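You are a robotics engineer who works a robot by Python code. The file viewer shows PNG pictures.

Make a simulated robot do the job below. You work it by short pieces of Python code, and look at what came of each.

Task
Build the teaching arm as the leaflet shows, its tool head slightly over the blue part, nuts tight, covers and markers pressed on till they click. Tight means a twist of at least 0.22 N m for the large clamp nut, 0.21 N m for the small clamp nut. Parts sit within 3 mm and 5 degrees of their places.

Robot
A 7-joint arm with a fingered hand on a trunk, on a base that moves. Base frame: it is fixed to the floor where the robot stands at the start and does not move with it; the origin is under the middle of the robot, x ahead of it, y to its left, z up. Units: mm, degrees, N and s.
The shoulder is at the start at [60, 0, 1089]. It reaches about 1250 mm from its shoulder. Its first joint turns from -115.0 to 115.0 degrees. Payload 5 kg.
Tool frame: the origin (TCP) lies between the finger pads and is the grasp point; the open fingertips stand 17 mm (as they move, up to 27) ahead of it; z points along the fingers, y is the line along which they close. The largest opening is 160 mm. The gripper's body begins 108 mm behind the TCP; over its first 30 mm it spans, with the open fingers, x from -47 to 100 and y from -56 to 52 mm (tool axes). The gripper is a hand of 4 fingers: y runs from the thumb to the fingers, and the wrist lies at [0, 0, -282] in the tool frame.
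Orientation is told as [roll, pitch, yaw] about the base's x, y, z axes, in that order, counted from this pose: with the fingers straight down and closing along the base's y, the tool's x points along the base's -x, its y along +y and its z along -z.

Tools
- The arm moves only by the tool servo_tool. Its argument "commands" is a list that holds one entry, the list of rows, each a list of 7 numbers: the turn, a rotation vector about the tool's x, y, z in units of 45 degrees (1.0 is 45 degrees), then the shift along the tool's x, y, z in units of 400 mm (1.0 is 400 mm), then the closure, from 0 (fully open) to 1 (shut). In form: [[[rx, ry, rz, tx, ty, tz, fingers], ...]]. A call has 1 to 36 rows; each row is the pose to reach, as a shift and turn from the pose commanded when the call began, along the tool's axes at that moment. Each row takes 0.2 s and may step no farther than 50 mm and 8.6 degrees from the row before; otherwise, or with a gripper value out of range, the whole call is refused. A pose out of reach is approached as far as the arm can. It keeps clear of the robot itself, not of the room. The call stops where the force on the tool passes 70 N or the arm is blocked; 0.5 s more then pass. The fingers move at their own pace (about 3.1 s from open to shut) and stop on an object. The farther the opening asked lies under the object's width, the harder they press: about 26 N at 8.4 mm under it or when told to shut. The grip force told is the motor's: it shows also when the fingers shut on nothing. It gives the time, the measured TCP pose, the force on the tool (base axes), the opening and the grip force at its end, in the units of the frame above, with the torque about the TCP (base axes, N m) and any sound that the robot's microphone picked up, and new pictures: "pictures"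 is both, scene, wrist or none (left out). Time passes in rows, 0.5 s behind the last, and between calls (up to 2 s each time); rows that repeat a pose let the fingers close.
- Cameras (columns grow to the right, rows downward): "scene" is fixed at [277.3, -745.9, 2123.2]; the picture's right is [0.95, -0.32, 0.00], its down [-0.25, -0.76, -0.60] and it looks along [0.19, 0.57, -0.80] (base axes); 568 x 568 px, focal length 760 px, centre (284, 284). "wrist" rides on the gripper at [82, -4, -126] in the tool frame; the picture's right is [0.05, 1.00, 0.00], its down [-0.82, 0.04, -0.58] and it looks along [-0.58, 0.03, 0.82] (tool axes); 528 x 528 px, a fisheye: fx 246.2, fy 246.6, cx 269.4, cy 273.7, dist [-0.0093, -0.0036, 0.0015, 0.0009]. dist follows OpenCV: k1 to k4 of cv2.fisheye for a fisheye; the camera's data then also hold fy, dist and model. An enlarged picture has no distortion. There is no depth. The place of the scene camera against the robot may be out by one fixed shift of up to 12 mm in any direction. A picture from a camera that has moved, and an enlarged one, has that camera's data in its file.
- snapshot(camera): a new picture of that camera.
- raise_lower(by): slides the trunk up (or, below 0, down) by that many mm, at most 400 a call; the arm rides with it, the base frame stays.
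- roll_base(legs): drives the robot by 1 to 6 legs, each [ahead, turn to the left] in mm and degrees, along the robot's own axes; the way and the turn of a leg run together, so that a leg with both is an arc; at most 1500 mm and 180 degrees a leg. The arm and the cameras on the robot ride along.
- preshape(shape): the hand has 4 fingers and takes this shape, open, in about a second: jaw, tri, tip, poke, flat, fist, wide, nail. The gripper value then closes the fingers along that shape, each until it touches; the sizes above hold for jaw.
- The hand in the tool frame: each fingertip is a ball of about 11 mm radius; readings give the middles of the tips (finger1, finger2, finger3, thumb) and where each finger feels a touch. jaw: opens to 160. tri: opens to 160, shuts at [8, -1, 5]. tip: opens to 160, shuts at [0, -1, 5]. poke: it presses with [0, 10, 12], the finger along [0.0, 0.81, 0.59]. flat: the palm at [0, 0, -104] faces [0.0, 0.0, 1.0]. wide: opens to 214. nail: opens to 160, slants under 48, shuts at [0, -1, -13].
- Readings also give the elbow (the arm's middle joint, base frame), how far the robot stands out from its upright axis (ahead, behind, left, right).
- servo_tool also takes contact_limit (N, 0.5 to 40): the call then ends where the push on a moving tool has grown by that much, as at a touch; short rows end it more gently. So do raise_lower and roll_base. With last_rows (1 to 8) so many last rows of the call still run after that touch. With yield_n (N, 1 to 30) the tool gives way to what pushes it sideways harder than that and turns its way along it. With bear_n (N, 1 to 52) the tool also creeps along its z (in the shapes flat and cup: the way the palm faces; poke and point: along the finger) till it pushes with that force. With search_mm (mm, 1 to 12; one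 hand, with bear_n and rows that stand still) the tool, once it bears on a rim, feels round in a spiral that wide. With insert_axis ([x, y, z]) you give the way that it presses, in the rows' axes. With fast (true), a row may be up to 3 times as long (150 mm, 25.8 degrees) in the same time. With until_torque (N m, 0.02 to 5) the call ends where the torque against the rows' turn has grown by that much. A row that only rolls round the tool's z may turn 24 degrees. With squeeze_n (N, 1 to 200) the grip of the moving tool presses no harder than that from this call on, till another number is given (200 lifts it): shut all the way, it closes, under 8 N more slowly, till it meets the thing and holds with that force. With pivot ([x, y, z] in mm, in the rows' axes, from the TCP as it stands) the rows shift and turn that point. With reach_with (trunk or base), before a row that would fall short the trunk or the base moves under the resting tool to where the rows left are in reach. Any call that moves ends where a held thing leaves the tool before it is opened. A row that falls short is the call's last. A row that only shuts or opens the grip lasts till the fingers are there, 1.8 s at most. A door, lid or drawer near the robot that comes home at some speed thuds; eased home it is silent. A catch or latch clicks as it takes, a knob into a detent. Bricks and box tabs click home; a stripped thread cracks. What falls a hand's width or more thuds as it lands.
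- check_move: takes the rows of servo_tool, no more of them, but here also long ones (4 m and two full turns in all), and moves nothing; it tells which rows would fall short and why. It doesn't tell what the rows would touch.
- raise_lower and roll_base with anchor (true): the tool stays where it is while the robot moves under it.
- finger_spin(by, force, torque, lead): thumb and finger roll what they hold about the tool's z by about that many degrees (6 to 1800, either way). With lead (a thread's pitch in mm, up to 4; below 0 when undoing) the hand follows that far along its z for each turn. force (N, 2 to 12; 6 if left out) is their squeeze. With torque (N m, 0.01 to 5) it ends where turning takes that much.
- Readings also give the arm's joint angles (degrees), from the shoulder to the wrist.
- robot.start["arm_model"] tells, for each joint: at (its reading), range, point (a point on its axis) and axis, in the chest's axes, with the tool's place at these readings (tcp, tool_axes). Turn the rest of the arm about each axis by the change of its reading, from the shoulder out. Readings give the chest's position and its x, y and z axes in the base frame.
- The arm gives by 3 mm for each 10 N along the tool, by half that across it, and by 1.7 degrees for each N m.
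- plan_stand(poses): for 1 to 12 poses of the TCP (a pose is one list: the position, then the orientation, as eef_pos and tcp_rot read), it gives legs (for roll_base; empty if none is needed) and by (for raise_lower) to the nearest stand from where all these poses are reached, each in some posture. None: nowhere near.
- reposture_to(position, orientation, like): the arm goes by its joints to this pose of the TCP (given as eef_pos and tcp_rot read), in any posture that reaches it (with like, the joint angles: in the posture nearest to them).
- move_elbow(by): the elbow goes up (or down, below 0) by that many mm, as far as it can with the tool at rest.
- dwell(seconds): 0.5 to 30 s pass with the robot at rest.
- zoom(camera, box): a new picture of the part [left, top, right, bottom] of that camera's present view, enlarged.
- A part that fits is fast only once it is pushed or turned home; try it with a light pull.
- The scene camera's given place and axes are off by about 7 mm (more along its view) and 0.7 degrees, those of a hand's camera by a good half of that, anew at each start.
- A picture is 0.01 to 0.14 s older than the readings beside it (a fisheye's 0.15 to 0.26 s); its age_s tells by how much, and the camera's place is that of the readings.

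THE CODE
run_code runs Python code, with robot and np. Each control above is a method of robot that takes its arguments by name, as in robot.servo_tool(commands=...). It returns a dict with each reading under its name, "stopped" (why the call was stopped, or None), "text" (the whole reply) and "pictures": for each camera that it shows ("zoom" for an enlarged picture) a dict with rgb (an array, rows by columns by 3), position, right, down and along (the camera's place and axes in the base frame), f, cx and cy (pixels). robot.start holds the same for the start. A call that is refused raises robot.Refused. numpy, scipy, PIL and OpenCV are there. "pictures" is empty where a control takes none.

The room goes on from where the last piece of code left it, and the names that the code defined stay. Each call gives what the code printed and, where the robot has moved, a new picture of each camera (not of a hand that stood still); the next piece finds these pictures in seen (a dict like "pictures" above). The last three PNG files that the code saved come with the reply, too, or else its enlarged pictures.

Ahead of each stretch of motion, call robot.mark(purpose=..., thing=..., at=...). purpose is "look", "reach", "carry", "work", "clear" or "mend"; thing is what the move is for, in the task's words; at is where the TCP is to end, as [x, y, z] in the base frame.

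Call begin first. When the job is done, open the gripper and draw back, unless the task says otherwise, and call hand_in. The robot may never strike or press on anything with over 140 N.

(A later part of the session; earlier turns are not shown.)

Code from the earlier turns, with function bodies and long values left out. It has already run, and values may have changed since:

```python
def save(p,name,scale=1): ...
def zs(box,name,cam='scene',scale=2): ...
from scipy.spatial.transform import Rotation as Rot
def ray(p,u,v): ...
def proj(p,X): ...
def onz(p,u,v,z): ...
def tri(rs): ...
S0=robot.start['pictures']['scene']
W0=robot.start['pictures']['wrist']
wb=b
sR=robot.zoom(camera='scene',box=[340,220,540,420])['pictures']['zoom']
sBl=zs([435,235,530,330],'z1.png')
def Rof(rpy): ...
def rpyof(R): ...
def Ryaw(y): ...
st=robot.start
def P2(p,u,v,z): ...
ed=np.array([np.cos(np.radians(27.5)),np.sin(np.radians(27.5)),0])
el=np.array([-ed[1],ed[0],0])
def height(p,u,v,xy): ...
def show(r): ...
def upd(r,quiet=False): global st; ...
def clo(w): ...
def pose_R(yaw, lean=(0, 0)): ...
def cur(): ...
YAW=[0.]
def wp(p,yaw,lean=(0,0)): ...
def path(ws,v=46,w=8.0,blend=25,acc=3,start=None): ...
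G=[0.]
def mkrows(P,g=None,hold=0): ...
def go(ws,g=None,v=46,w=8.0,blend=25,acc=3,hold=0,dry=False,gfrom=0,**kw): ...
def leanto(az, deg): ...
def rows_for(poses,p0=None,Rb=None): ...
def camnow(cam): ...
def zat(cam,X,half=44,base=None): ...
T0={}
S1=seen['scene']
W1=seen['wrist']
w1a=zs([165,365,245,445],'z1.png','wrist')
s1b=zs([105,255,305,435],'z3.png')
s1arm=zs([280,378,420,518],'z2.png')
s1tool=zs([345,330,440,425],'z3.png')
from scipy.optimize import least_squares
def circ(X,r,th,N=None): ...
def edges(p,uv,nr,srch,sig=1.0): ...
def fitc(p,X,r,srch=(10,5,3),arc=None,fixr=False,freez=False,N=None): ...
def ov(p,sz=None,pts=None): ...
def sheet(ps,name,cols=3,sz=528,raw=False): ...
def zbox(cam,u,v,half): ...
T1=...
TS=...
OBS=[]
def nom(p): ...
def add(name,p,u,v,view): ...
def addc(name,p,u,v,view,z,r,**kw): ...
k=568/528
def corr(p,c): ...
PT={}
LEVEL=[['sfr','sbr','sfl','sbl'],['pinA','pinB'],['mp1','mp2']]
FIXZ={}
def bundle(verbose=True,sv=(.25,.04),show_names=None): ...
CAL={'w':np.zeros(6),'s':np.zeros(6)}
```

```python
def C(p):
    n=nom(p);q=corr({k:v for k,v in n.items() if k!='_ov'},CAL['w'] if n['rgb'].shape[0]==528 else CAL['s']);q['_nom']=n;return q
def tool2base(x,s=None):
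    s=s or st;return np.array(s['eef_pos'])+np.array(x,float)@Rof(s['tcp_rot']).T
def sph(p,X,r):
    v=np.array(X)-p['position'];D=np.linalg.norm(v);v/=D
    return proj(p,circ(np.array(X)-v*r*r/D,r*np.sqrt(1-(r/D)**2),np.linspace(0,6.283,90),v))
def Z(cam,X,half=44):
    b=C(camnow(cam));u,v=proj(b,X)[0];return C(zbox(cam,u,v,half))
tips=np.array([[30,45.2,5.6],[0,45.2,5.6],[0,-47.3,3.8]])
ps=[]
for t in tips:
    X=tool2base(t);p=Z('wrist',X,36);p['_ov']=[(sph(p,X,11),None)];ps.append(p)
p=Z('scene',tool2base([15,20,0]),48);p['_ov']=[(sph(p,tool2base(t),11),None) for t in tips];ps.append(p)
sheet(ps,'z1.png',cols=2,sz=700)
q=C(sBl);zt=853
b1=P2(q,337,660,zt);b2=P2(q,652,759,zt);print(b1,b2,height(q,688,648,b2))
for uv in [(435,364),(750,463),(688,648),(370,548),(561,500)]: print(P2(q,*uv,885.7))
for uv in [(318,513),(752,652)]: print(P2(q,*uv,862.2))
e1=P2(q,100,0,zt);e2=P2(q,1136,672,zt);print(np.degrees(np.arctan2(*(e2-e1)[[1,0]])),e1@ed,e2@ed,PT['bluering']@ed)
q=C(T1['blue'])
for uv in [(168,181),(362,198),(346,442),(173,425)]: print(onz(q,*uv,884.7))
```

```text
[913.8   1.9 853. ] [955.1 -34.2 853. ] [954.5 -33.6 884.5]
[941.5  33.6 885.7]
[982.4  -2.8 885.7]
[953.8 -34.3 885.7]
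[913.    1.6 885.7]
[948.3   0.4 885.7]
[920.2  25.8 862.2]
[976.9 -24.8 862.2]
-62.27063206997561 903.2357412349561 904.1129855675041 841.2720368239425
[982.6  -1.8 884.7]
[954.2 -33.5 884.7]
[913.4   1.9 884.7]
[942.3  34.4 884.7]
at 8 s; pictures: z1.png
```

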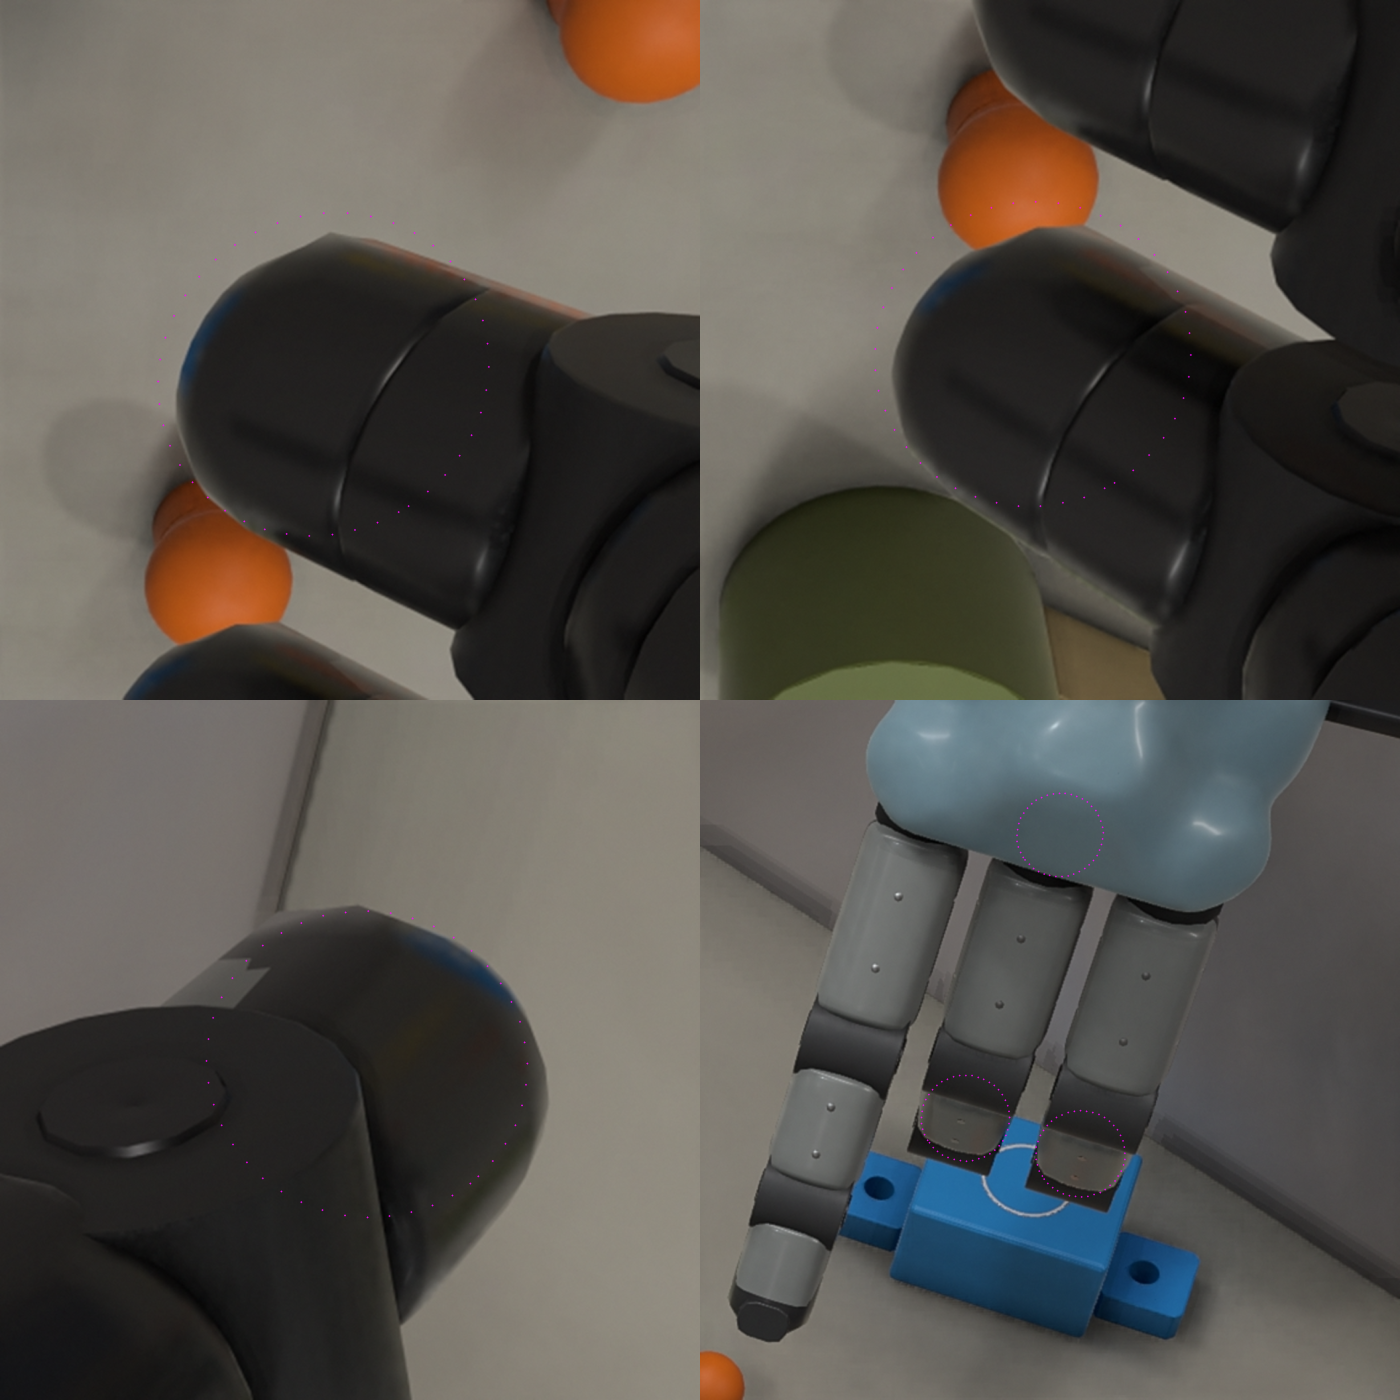

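```python
def base2tool(X,s=None):
    s=s or st;return (np.array(X,float)-s['eef_pos'])@Rof(s['tcp_rot'])
def ontoolx(p,u,v,x,s=None):
    s=s or st;o,d=ray(p,u,v);o=base2tool(o,s);d=d@Rof(s['tcp_rot']);return o+d*(x-o[0])/d[0]
q=C(W1)
for n,uv in dict(k2=(110,303),k2out=(86,305),k3=(169,261),k3o=(163,250),base_o=(100,410),f1k=(442,266),f1ko=(466,268),f1k3=(388,222)).items(): print(n,ontoolx(q,*uv,13 if n[0]!='f' else 43))
q=C(W0)
for n,uv in dict(k2=(113,303),k2out=(89,305)).items(): print('open',n,ontoolx(q,*uv,13,robot.start))
# wall foot: gap between table edge and wall
p=C(zbox('wrist',215,130,40));save(p,'z1.png',2);pw=p
p=C(zbox('scene',520,270,48));save(p,'z2.png',2)
```

```text
k2 [ 13.  -70.2 -58.9]
k2out [ 13.  -83.3 -62. ]
k3 [ 13.  -52.3 -23.7]
k3o [ 13.  -60.1 -12.3]
base_o [  13.   -51.4 -106.8]
f1k [ 43.   61.1 -65.6]
f1ko [ 43.   75.3 -65.7]
f1k3 [ 43.   53.6 -29.4]
open k2 [ 13.  -71.6 -59.4]
open k2out [ 13.  -84.4 -62.5]
at 8 s; pictures: z1.png, z2.png
```

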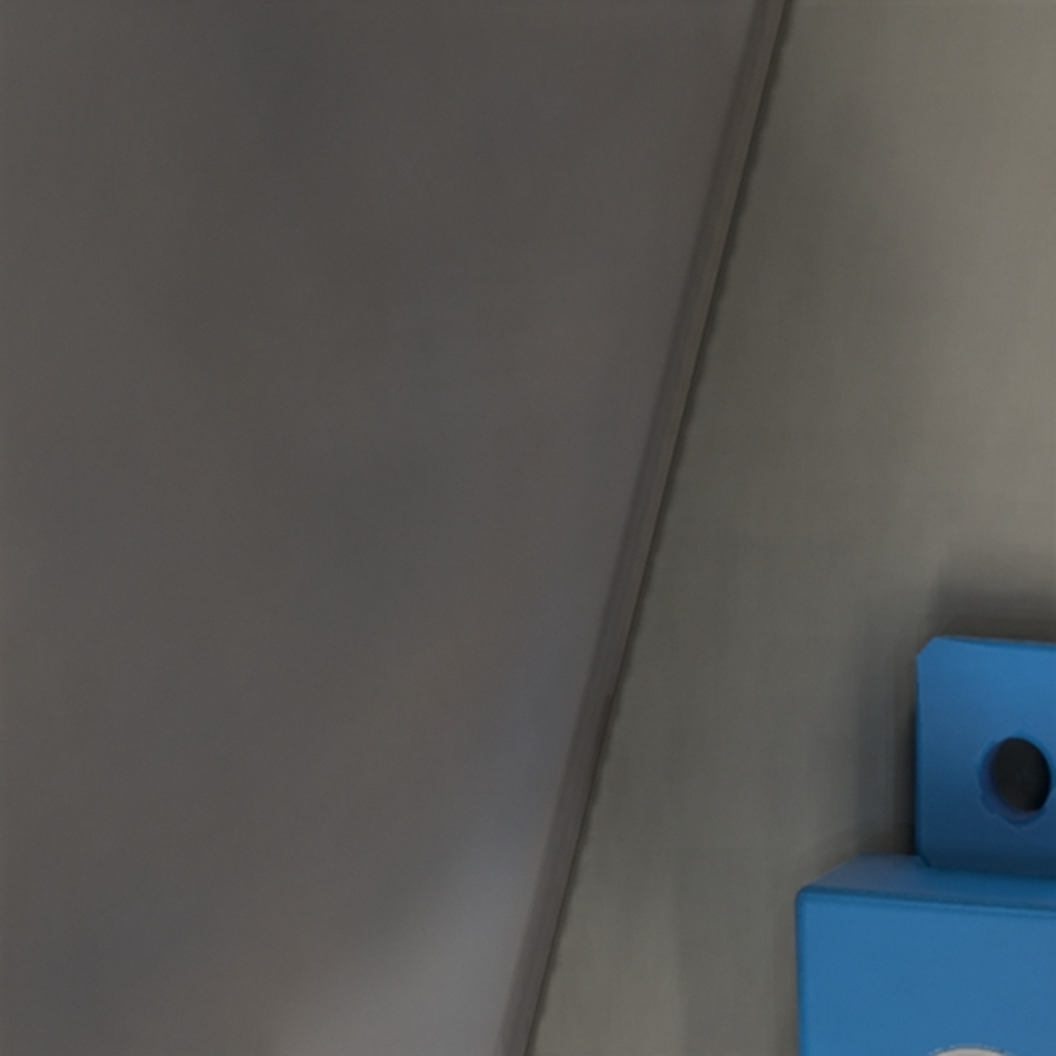

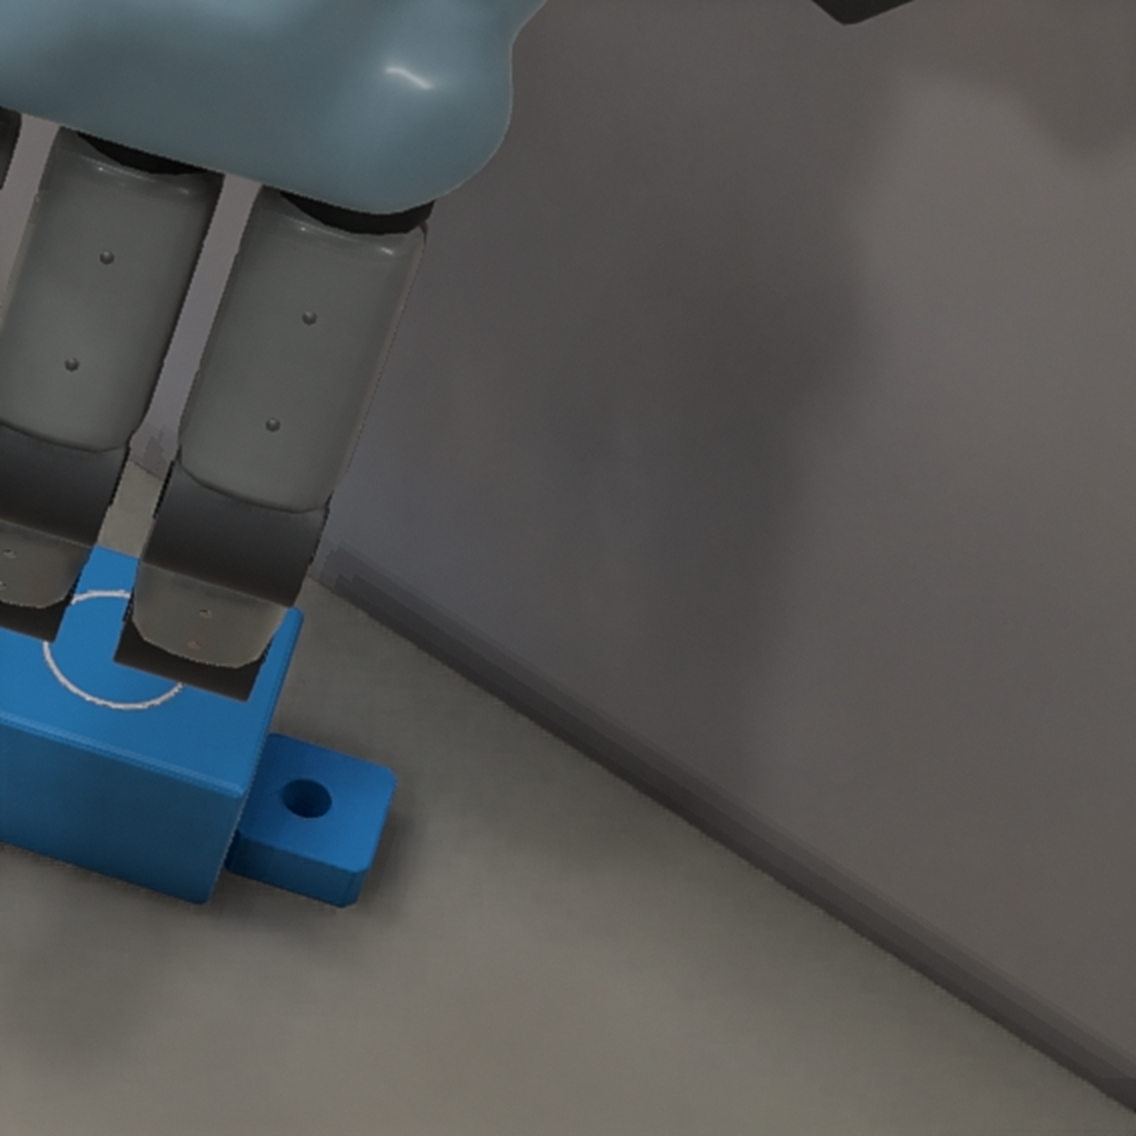

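```python
def dirv(a): return np.array([np.cos(np.radians(a)),np.sin(np.radians(a)),0])
print('m1',onz(C(sR),556/2,484/2,871),'teal2',onz(C(sR),436/2,806/2,865))
yawB=-221.3;leanB=leanto(228.7,5)
RB=pose_R(yawB,leanB)
gB=np.array([948.1,0.2,877])-10*dirv(-41.3)+10*dirv(228.7)
print(gB,RB)
r=go([wp(gB+[0,0,70],yawB,leanB),wp(gB+[0,0,40],yawB,leanB)],g=clo(76),v=30,blend=12)
W2=C(r['pictures']['wrist']) if r['pictures'] else None
T2={n:Z('wrist',PT[n],h) for n,h in dict(bluering=70,yellow=50,m2=26,hex=36,bush=36,red=30).items()}
sheet(list(T2.values()),'z1.png',raw=True)
```

```text
m1 [840.  -26.1 871. ] teal2 [ 747.4 -129.3  865. ]
[934.   -0.7 877. ] [[ 0.8 -0.7  0.1]
 [-0.7 -0.7  0.1]
 [-0.  -0.1 -1. ]]
t 9.3 pos [933.8, -1.4, 918.3] rot [-5.3, 0.4, 138.9] F [-0.2, 0.3, 0.0] T [0.03, 0.02, -0.01] w 75.5 gf 0.0 stopped None
    fingertips: [[30.3, 48.6, 5.4], [0.1, 48.9, 6.1], [-29.2, 124.8, -15.1], [0.1, -51.3, 4.7]]
    joint angles: [-7.9, 53.7, -18.4, 63.2, 21.1, 62.5, 118.8]
    joints allow a turn about the tool's z of: [60.0, -330.0]
at 9 s; pictures: scene, wrist, z1.png
```

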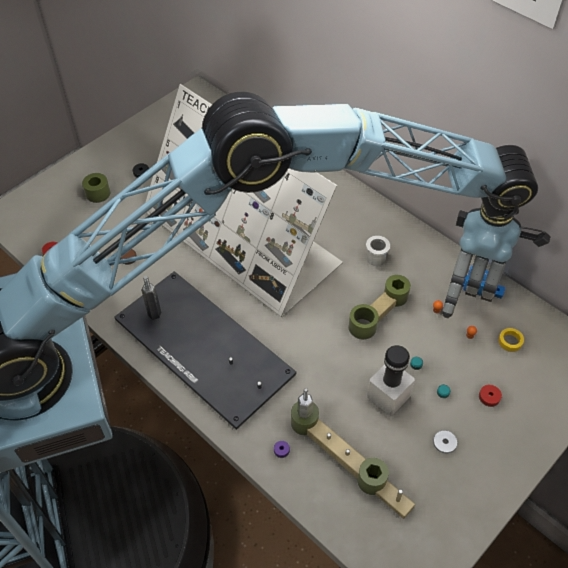

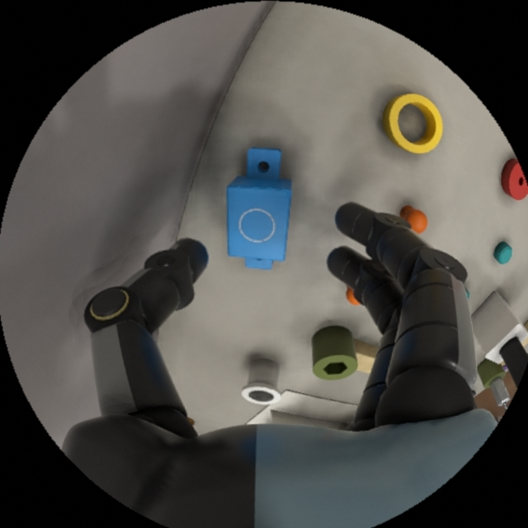

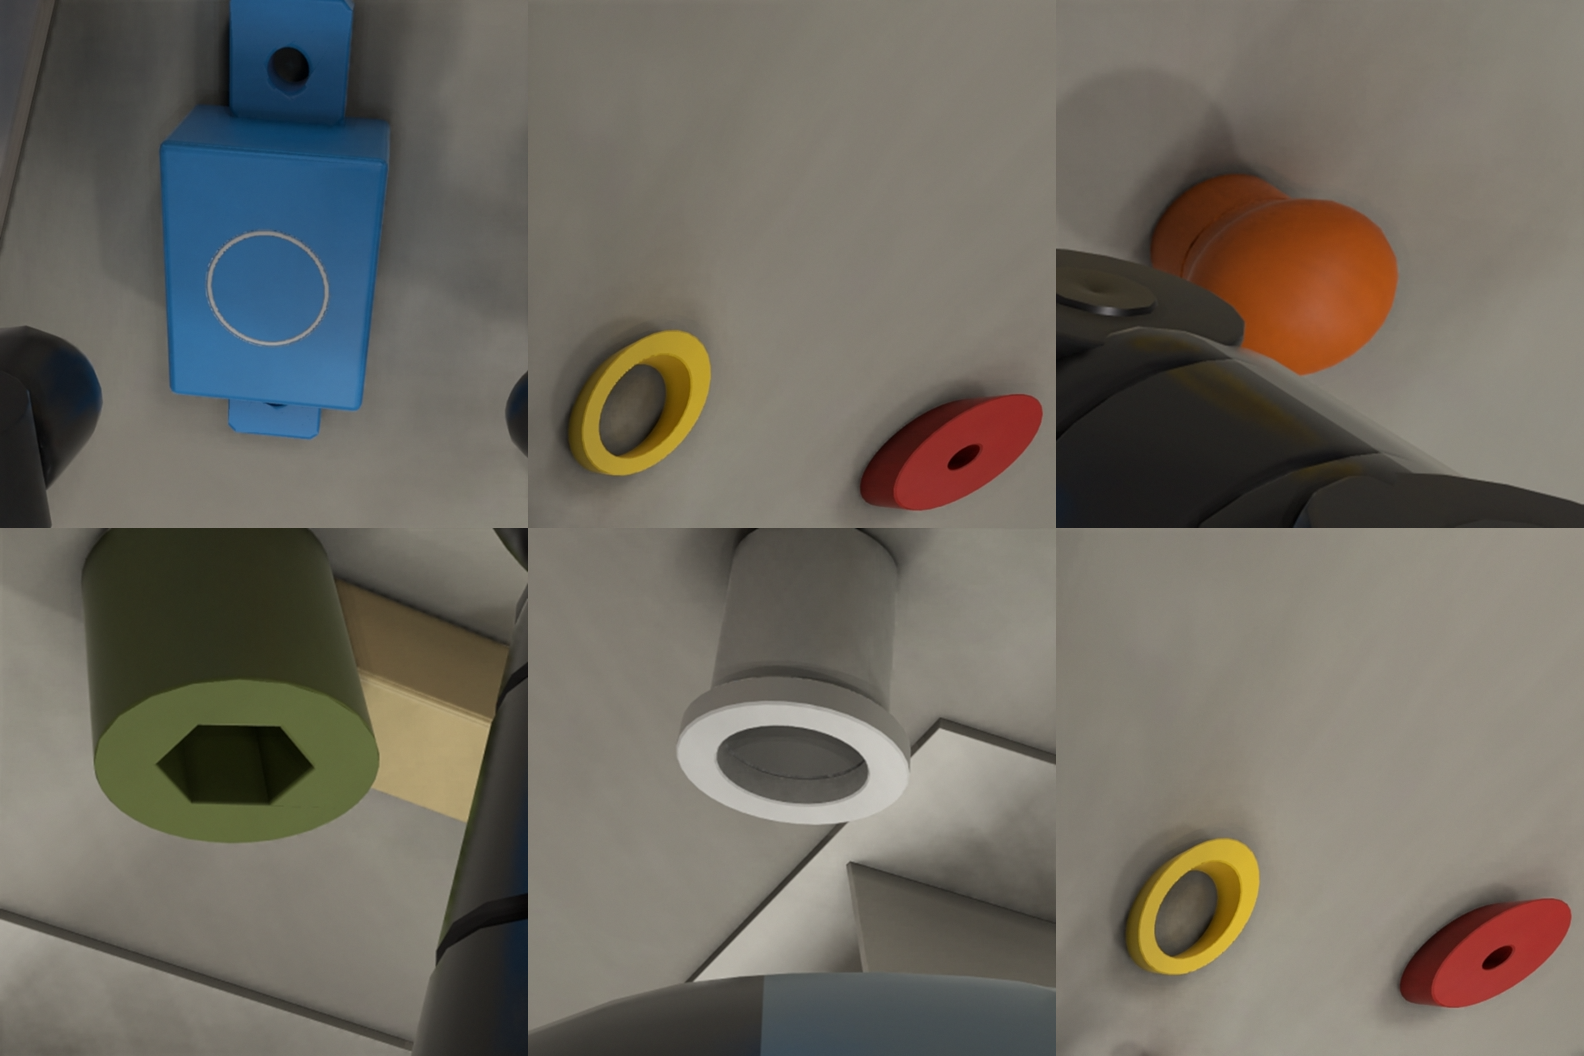

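```python
def addf(name,p,view,r,X=None,**kw):
    X,r,q=fitc(p,PT[name] if X is None else X,r,**kw);uv=proj(p,X)[0];add(name,p,*uv,view);print(name,view,X,round(r,2),round(q,2));return X
addf('bluering',T2['bluering'],'W2',12.9,srch=(8,4,3));addf('yellow',T2['yellow'],'W2',16.5,srch=(6,3));addf('hex',T2['hex'],'W2',25);addf('bush',T2['bush'],'W2',16.4);addf('red',T2['red'],'W2',4.4,srch=(5,3))
sheet(list(T2.values()),'z1.png')
OBS[:]=[o for o in OBS if o[0]!='bluehR']
bundle()
S2=seen['scene'];s2sp=zbox('scene',95,186,24);s2red=zbox('scene',50,250,24);s2nut=zbox('scene',141,170,24);s2br=zbox('scene',128,257,24);s2post=zbox('scene',150,298,28)
sheet([s2sp,s2red,s2nut,s2br,s2post],'z2.png',sz=568)
```

```text
bluering W2 [948.2   0.6 885.7] 12.19 0.81
yellow W2 [ 943.9 -140.6  867.8] 16.51 1.0
hex W2 [775.8  33.4 893.2] 24.91 0.9
bush W2 [776.1 137.3 898.7] 16.16 1.0
red W2 [ 847.5 -236.7  865.9] 4.29 1.0
w [-0.13  3.39  1.22  0.2   0.08  0.13] sd [1.59 2.47 2.63 0.11 0.17 0.23]
s [-3.6  14.1   6.39 -0.05  0.07  0.11] sd [4.88 3.66 4.47 0.12 0.21 0.25]
rms 0.51 [('teal', 'W0', 2.3), ('teal', 'S', 0.7), ('red', 'W0', 0.7), ('teal', 'W1', 0.7)]
W0 [-0.    0.02 -0.   -0.    0.    0.  ]
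W1 [-0.13  0.1  -0.06 -0.   -0.01  0.02]
W2 [ 0.13 -0.1   0.08  0.01  0.01 -0.02]
bluering [947.3   0.2 886.5] [1.4 1.7 3.2]
bush [775.9 135.7 899.1] [1.5 1.2 3.2]
cwpin [ 603.3 -366.3  907. ] [1.4 0.9 4. ]
hex [775.9  32.3 893.7] [1.1 1.  3.2]
m2 [ 875.9 -102.   871.7] [1.1 1.3 3.2]
mp1 [ 551.8 -264.8  888.2] [1.1 1.1 4.3]
mp2 [ 531.6 -226.2  888.2] [0.9 1.3 4.3]
pinA [412.7 -20.  883.1] [0.8 2.4 4.6]
pinB [447.5 -86.8 883.1] [0.6 2.  4.6]
purple [ 447.4 -217.2  874.1] [1.  2.6 6.4]
red [ 847.6 -235.7  866.5] [1.1 1.3 3.2]
sbr [508.2 -72.4 869.4] [0.8 2.  4.8]
sfl [238.5 151.3 869.4] [1.7 3.9 4.8]
sfr [ 388.5 -135.2  869.4] [0.5 2.  4.8]
stud2 [ 505.1 -174.4  975.5] [0.6 0.8 3.1]
teal [ 770.4 -199.2  865.4] [0.8 0.9 3.2]
washer [ 729.9 -291.4  858.7] [1.  0.9 3.3]
yellow [ 943.2 -140.2  868.4] [1.2 1.6 3.2]
at 9 s; pictures: z1.png, z2.png
```

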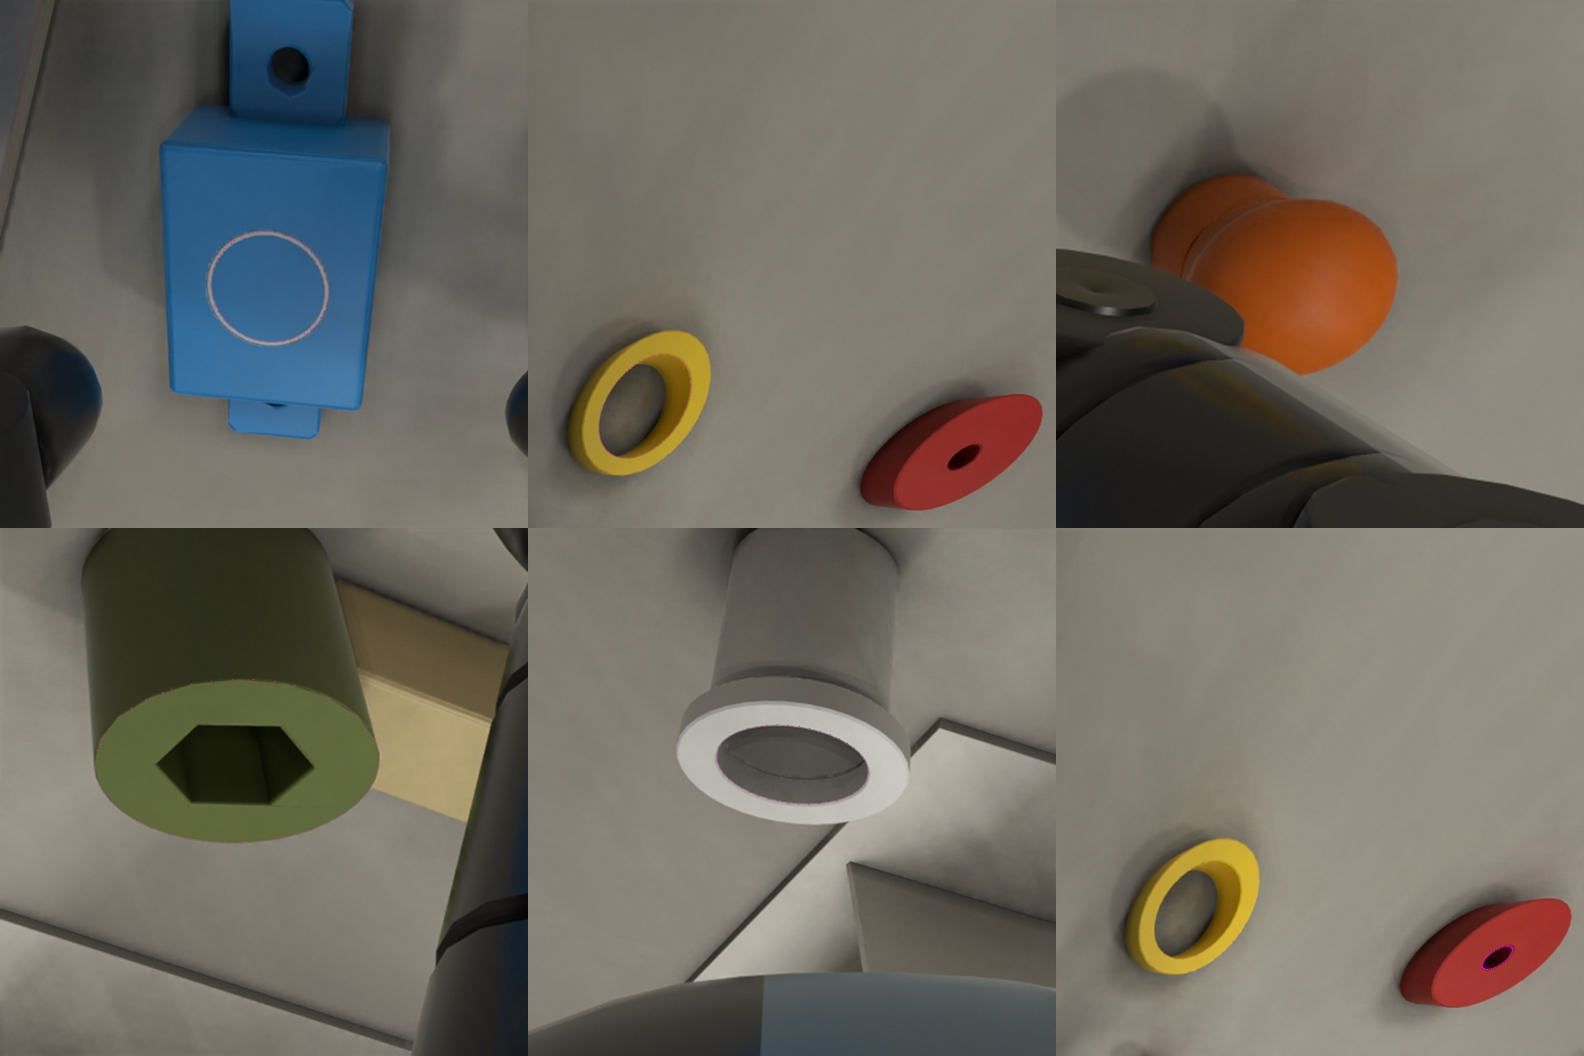

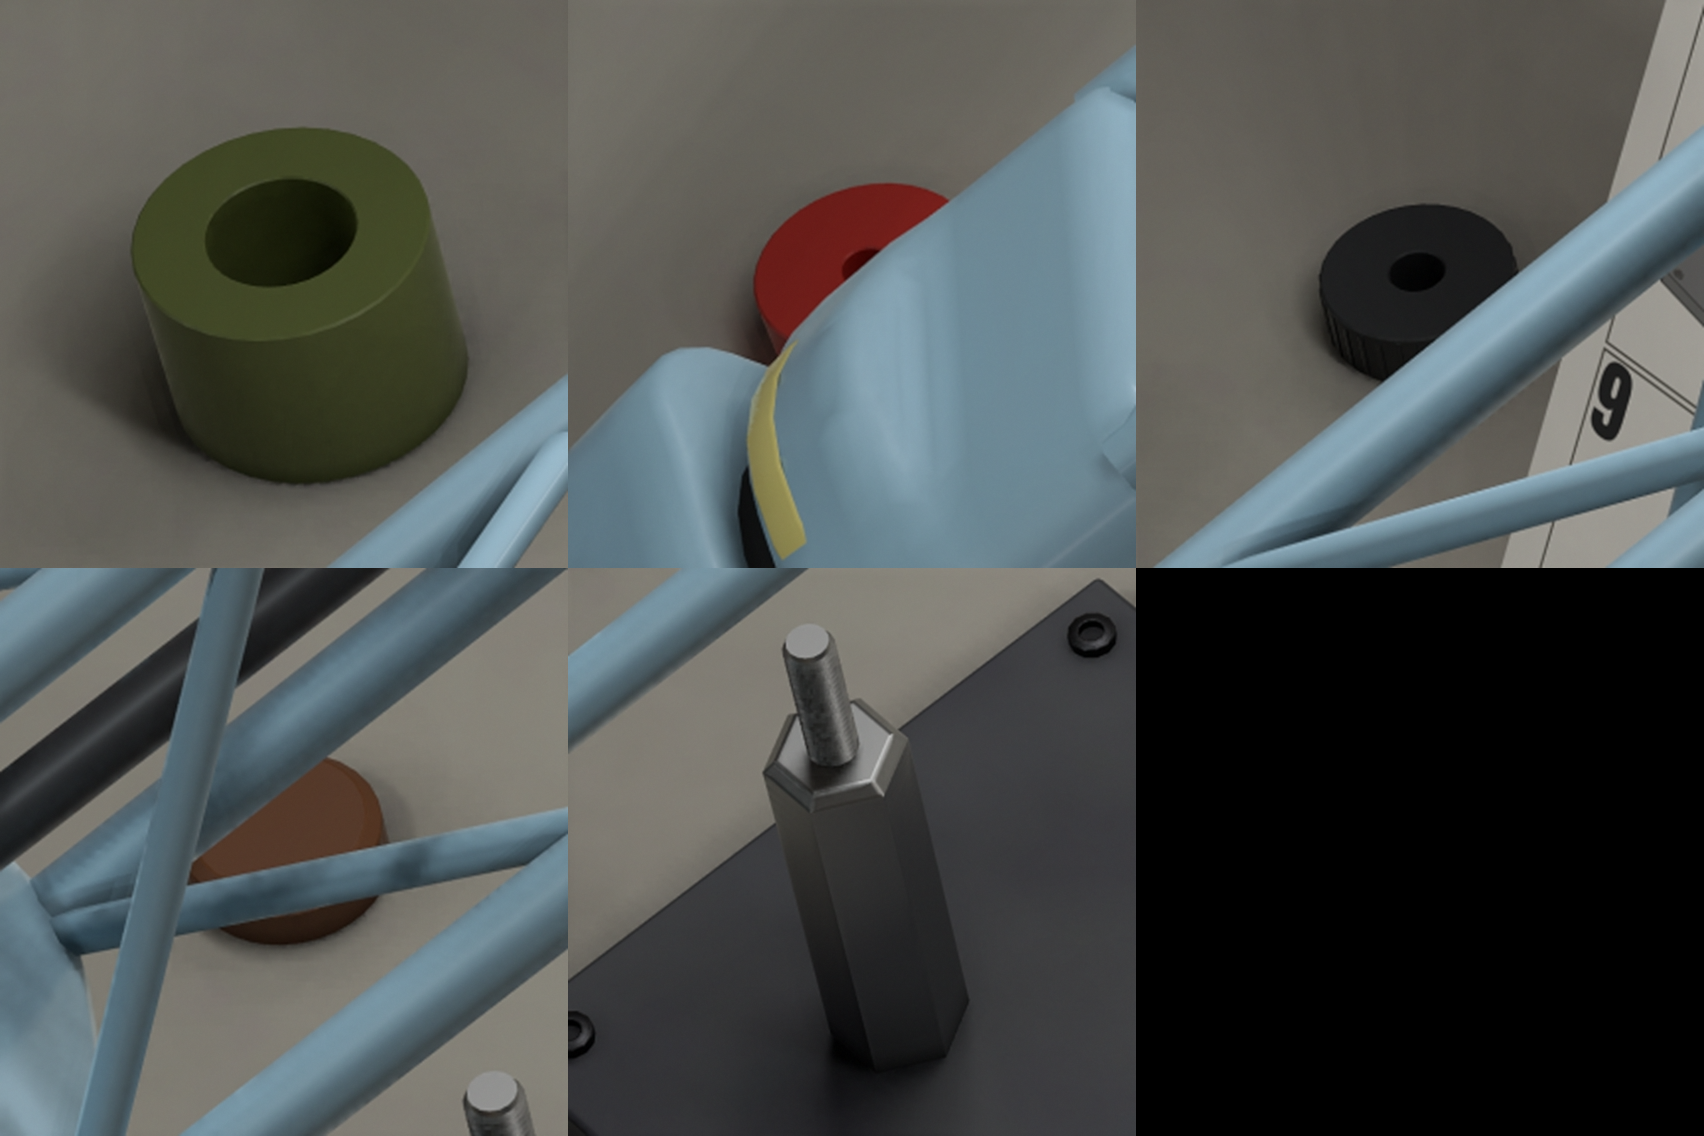

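```python
def hold(n,g=None,**kw):
    g=G[0] if g is None else g
    r=robot.servo_tool(commands=[[[0,0,0,0,0,0,g]]*n],**kw);G[0]=g;return upd(r)
gB=np.array([947.5,0.3,878])-10*dirv(-41.3)+10*dirv(228.7)
r=go([wp(gB,yawB,leanB)],v=12,contact_limit=4)
if not r['stopped']:
    r=hold(2,1.0,squeeze_n=14)
    stB=st
    pB=Z('wrist',PT['bluering'],90);save(pB,'z1.png',2)
```

```text
t 11.5 pos [932.8, -0.3, 877.7] rot [-4.5, 0.1, 138.8] F [0.3, -1.1, -0.4] T [0.01, 0.03, 0.01] w 75.5 gf 0.1 stopped None
    fingertips: [[30.3, 48.6, 5.4], [0.1, 48.9, 6.1], [-29.2, 124.8, -15.1], [0.1, -51.3, 4.7]]
    joint angles: [-8.0, 55.9, -18.1, 63.9, 21.4, 60.3, 118.6]
    joints allow a turn about the tool's z of: [60.0, -330.0]
t 13.6 pos [932.8, -0.1, 878.2] rot [-4.5, 0.1, 138.8] F [0.0, -0.7, -0.2] T [-0.03, 0.02, -0.01] w 38.9 gf 14.2 stopped None
    mean force: [0.32, 0.08, 0.0]
    fingertips: [[29.6, 27.8, 5.8], [-0.1, 30.6, 6.3], [-30.0, 116.5, -7.9], [0.3, -30.9, 4.7]]
    touch: [[29.9, 19.9, 7.1], [-1.4, 23.3, 6.6], -, [1.7, -22.8, 3.2]]
    joint angles: [-8.0, 55.9, -18.1, 63.9, 21.4, 60.3, 118.6]
    joints allow a turn about the tool's z of: [60.0, -330.0]
at 14 s; pictures: scene, wrist, z1.png
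```

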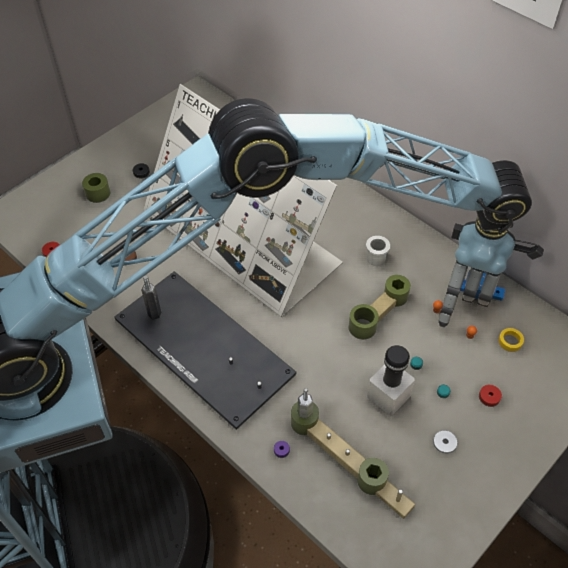

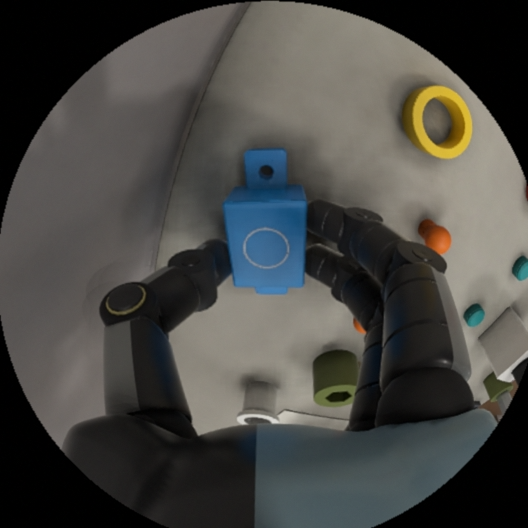

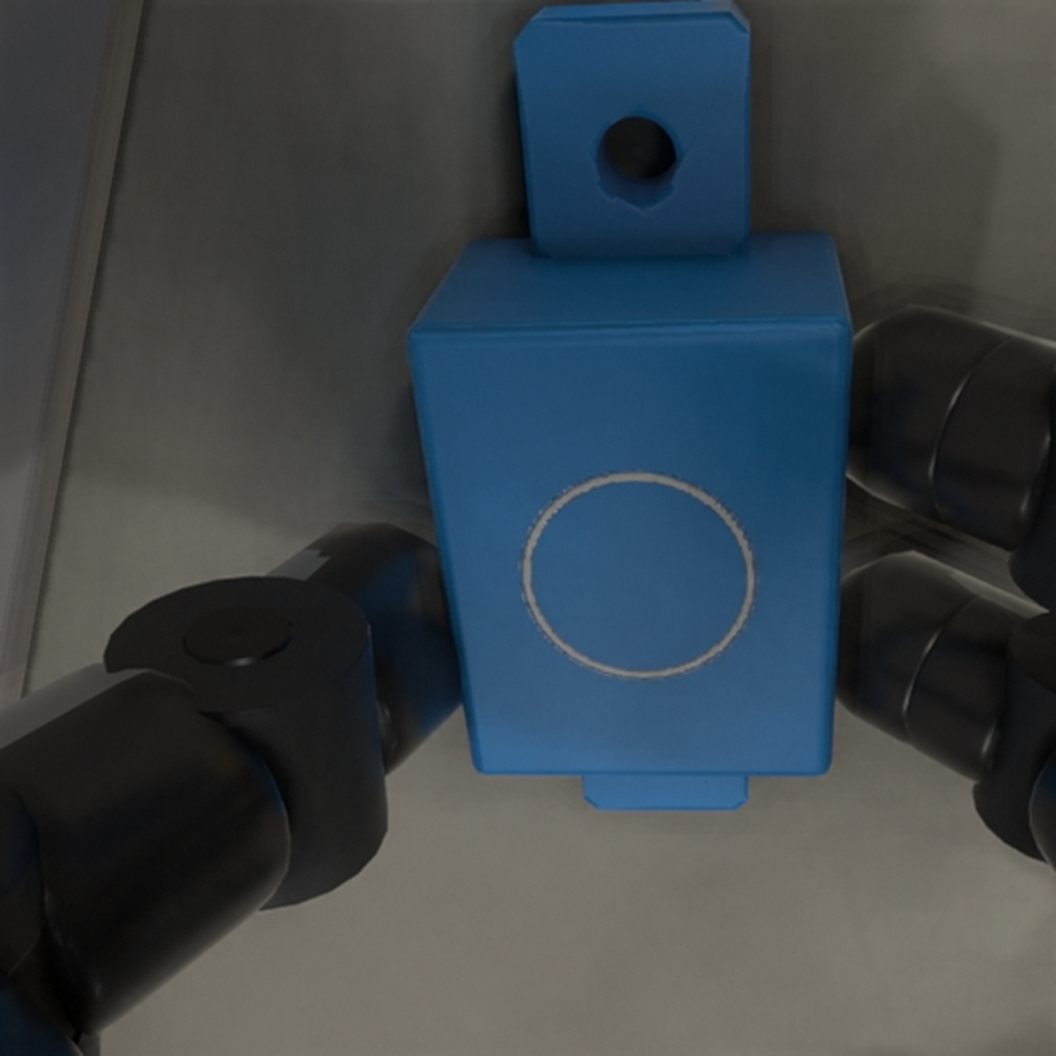

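```python
zt=853.5
pc=C(zbox('scene',70,370,110));save(pc,'z1.png',2)
q=C(s1b);f1=P2(q,0,545,zt);f2=P2(q,640,1136,zt);print('front edge',f1,f2,f1@ed,f2@ed)
print('chest corner',tri([ray(C(S0),112,438),ray(C(wb),680/2,325/2)]))
q=C(s2post);print('post base',[onz(q,*uv,869.4) for uv in [(310,505),(378,489),(401,432),(264,470)]])
q=C(s1tool);print('stand',P2(q,550,1022,zt),P2(q,265,800,zt),P2(q,788,790,zt))
c=(P2(q,265,800,zt)+P2(q,788,790,zt))/2;print(c,height(q,632,290,c),height(q,567,598,c))
q=C(pB)
top=[onz(q,u/2,v/2,885.5) for u,v in [(409,335),(852,325),(831,774),(476,772)]];print(np.array(top))
print([np.degrees(np.arctan2(*(top[i]-top[j])[[1,0]])) for i,j in[(0,3),(1,2)]],np.mean(top,0))
print([onz(q,u/2,v/2,zt) for u,v in [(472,240),(833,232),(638,147)]])
```

```text
front edge [194.7 114.8 853.5] [ 344.1 -166.4  853.5] 225.72989054340505 228.35750987182413
chest corner (array([ 174.1, -124. ,  914.7]), [1.2, 1.2])
post base [array([293.5, 122.7, 869.4]), array([306.8, 122.1, 869.4]), array([314.1, 133.8, 869.4]), array([286.8, 133.6, 869.4])]
stand [ 659.7 -211.6  853.5] [ 633.  -162.4  853.5] [ 710.6 -186.8  853.5]
[ 671.8 -174.6  853.5] [ 670.5 -173.7 1002.7] [ 671.2 -174.2  914.8]
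[[974.7  -4.2 885.5]
 [949.4 -39.6 885.5]
 [905.2  -7.7 885.5]
 [930.4  27.9 885.5]]
[np.float64(-35.952580585855756), np.float64(-35.813132576561564)] [939.9  -5.9 885.5]
[array([975.4,  -4.8, 853.5]), array([950.2, -39.5, 853.5]), array([971.3, -27.2, 853.5])]
at 14 s; pictures: z1.png
```

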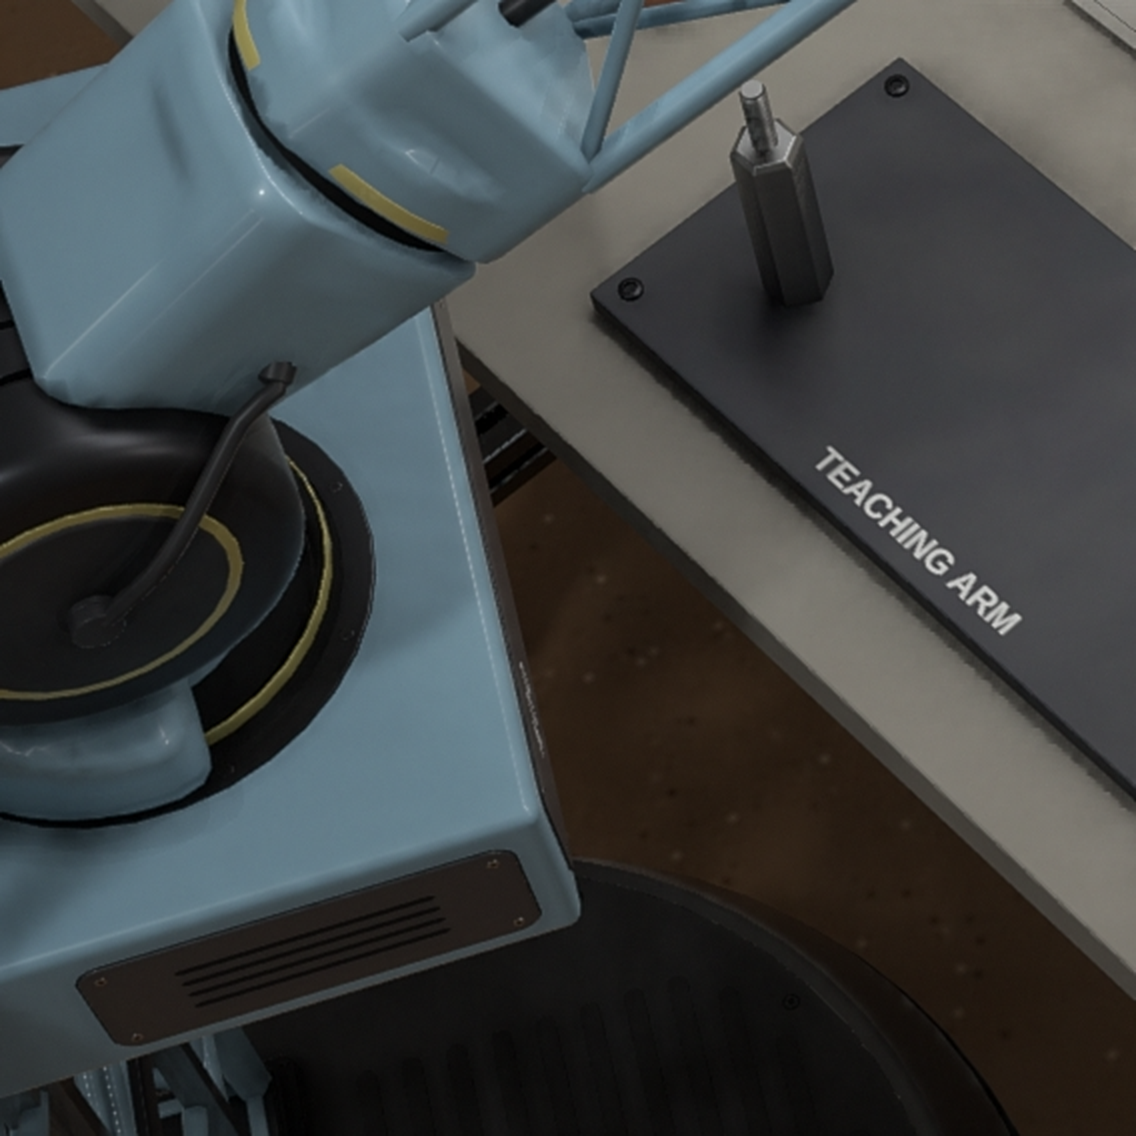

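```python
q=C(w1a)
ringA,rA,qa=fitc(q,P2(q,459,265,zt+8),26,srch=(8,4));ringA_i=fitc(q,ringA,14,srch=(6,3))
ringB,rB,qb=fitc(q,P2(q,688,586,zt+8),26,srch=(8,4));ringB_i=fitc(q,ringB,14,srch=(6,3))
wash1,rw,qw=fitc(q,P2(q,452,486,zt+6),22,srch=(8,4));w_i=fitc(q,wash1,5.5,srch=(4,3))
print(ringA,rA,qa,ringA_i);print(ringB,rB,qb,ringB_i);print(wash1,rw,qw,w_i)
print('foot corner',P2(q,764,524,zt),'rib',P2(q,868,440,zt+2))
save(ov(q),'z1.png')
q=C(s2sp);sp=fitc(q,onz(q,281,233,zt+45),26);spi=fitc(q,sp[0],13.5);print('spacer',sp,spi)
spb=fitc(q,[*sp[0][:2],zt],sp[1],arc=(190,330),fixr=True,srch=(20,8,4));print(spb)
q=C(s2red);print('red',onz(q,302,272,zt+13));q=C(s2nut);print('nut',onz(q,281,272,zt+15));q=C(s2br);print('brown',onz(q,280,262,zt+14))
q=C(S1);br=onz(q,281,315,zt);o,d=ray(q,336,185);t=(br@el-o@el)/(d@el);tr=o+t*d;o,d=ray(C(S0),180,84);tl=o+d*(tr[2]-o[2])/d[2];print('leaflet br',br,'tr',tr,'tl',tl,'bl',br+tl-tr,'foot',onz(q,342,262,zt))
q=C(S2);print('left edge',onz(q,0,195,zt),onz(q,110,130,zt),onz(q,110,130,zt)@el)
```

```text
[676.  462.5 861.5] 24.16830198155086 0.725 (array([676.3, 462.1, 861.5]), np.float64(13.459435938508344), np.float64(0.975))
[501.  553.6 861.5] 24.52809929032825 0.9083333333333334 (array([500.6, 553.8, 861.5]), np.float64(13.274764746632641), np.float64(0.9416666666666667))
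[582.7 578.2 859.5] 20.698084833274045 0.9333333333333333 (array([582.4, 578.6, 859.5]), np.float64(4.587269011521236), np.float64(1.0))
foot corner [510.6 509.8 853.5] rib [542.3 432.  855.5]
spacer (array([253.3, 503.3, 898.5]), np.float64(27.59188297819693), np.float64(0.9666666666666667)) (array([253.3, 503.4, 898.5]), np.float64(13.959879046492045), np.float64(0.9916666666666667))
(array([253.3, 509.4, 853.5]), np.float64(27.59188297819693), np.float64(0.8958333333333334))
red [131.2 369.6 866.5]
nut [360.2 540.9 868.5]
brown [280.2 300.9 867.5]
leaflet br [539.8  63.1 853.5] tr [ 667.6  129.6 1116.9] tl [ 469.3  494.7 1116.9] bl [341.5 428.2 853.5] foot [704.4 150.1 853.5]
left edge [ 42.5 576.9 853.5] [318.8 711.2 853.5] 483.61268440928995
at 14 s; pictures: z1.png
```

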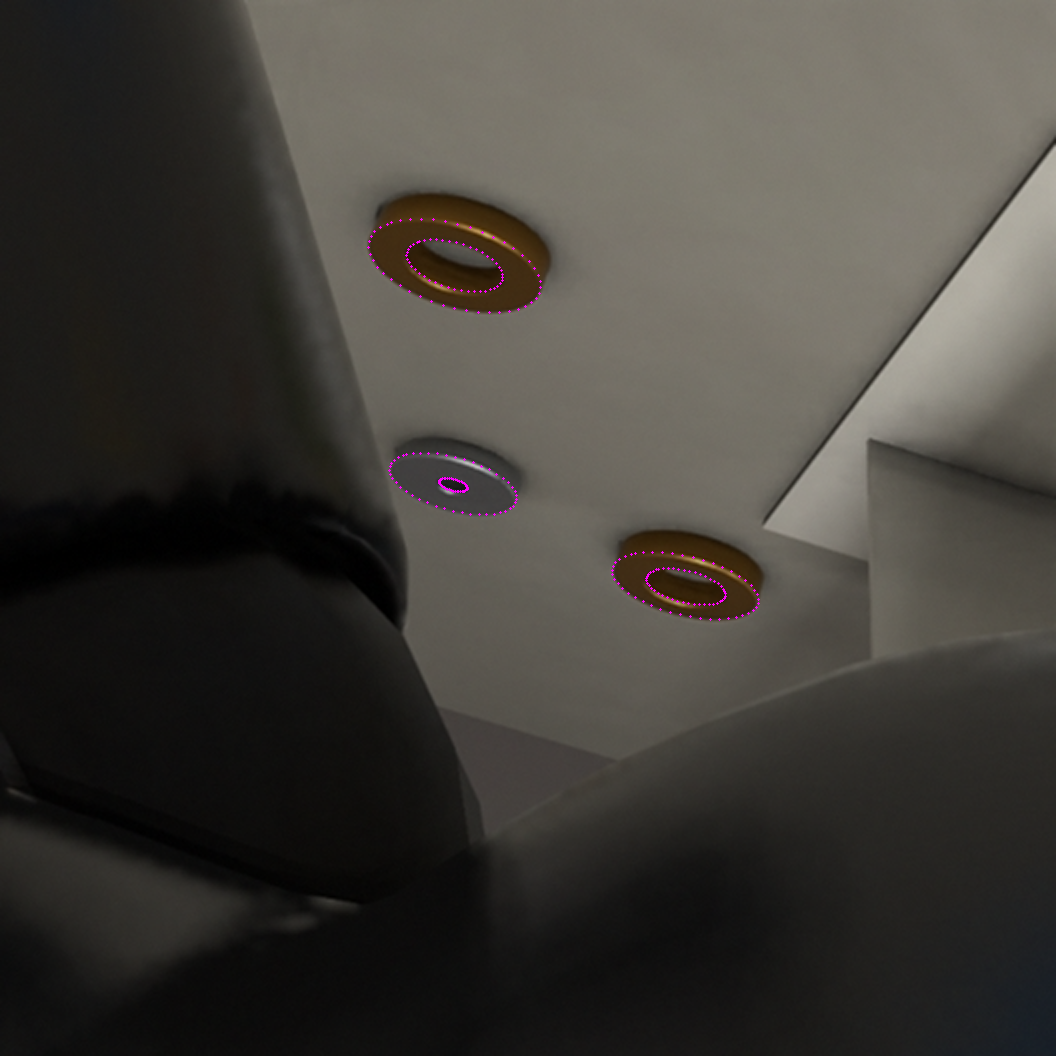

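```python
def to_wp(p,R,near=None):
    zv=R[:,2];ax=np.cross([0,0,-1],zv);s=np.linalg.norm(ax)
    lean=np.degrees(np.arcsin(s))*ax/s if s>1e-9 else np.zeros(3)
    yaw=rpyof(Rot.from_rotvec(lean,degrees=True).as_matrix().T@R)[2]
    yaw+=360*round(((YAW[0] if near is None else near)-yaw)/360)
    return np.array([*p,yaw,lean[0],lean[1]])
def Rz(a): return Rot.from_euler('z',a,degrees=True).as_matrix()
c0=cur();print(c0)
Rn=Rz(-26.6)@Rof(st['tcp_rot'])
e=to_wp([565,-50,1030],Rn)
robot.mark(purpose='carry',thing='blue part',at=[428,-45,894])
r=go([c0+[-8,-6,70,0,0,0],(c0+e)/2*np.r_[1,1,0,1,1,1]+[40,15,1030,0,0,0],e],blend=25)
r=upd(robot.roll_base(legs=[[-130,0]]));print(r['robot x, y, heading'],r['chest position'])
```

```text
[ 932.8   -0.1  878.2 -221.2    3.3   -3. ]
t 16.8 pos [566.0, -52.4, 1029.0] rot [-4.5, -0.1, 112.2] F [0.7, 0.8, -0.6] T [-0.01, 0.03, -0.01] w 38.9 gf 14.1 stopped None
    fingertips: [[29.6, 27.8, 5.8], [-0.1, 30.6, 6.3], [-30.6, 97.3, 3.8], [0.3, -30.9, 4.7]]
    touch: [[30.1, 19.8, 6.0], [-1.2, 23.4, 7.4], -, [1.2, -22.2, 2.7]]
    joint angles: [-22.0, 9.2, -31.6, 122.7, 10.1, 46.1, 141.9]
    joints allow a turn about the tool's z of: [30.0, -320.0]
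t 18.1 pos [438.0, -48.8, 1028.6] rot [-4.3, -0.2, 112.6] F [1.0, 0.6, -1.4] T [-0.01, 0.02, 0.01] w 38.9 gf 14.5 stopped None
    fingertips: [[29.6, 27.8, 5.8], [-0.1, 30.6, 6.3], [-30.6, 97.3, 3.8], [0.3, -30.9, 4.7]]
    touch: [[29.4, 20.2, 6.1], [-1.4, 23.4, 7.1], -, [0.9, -22.2, 2.7]]
    joint angles: [-22.0, 9.2, -31.5, 122.7, 10.0, 46.1, 141.9]
[-125.8, 0.2, 0.0] [-127.3, -0.3, 1087.9]
at 18 s; pictures: scene, wrist
```

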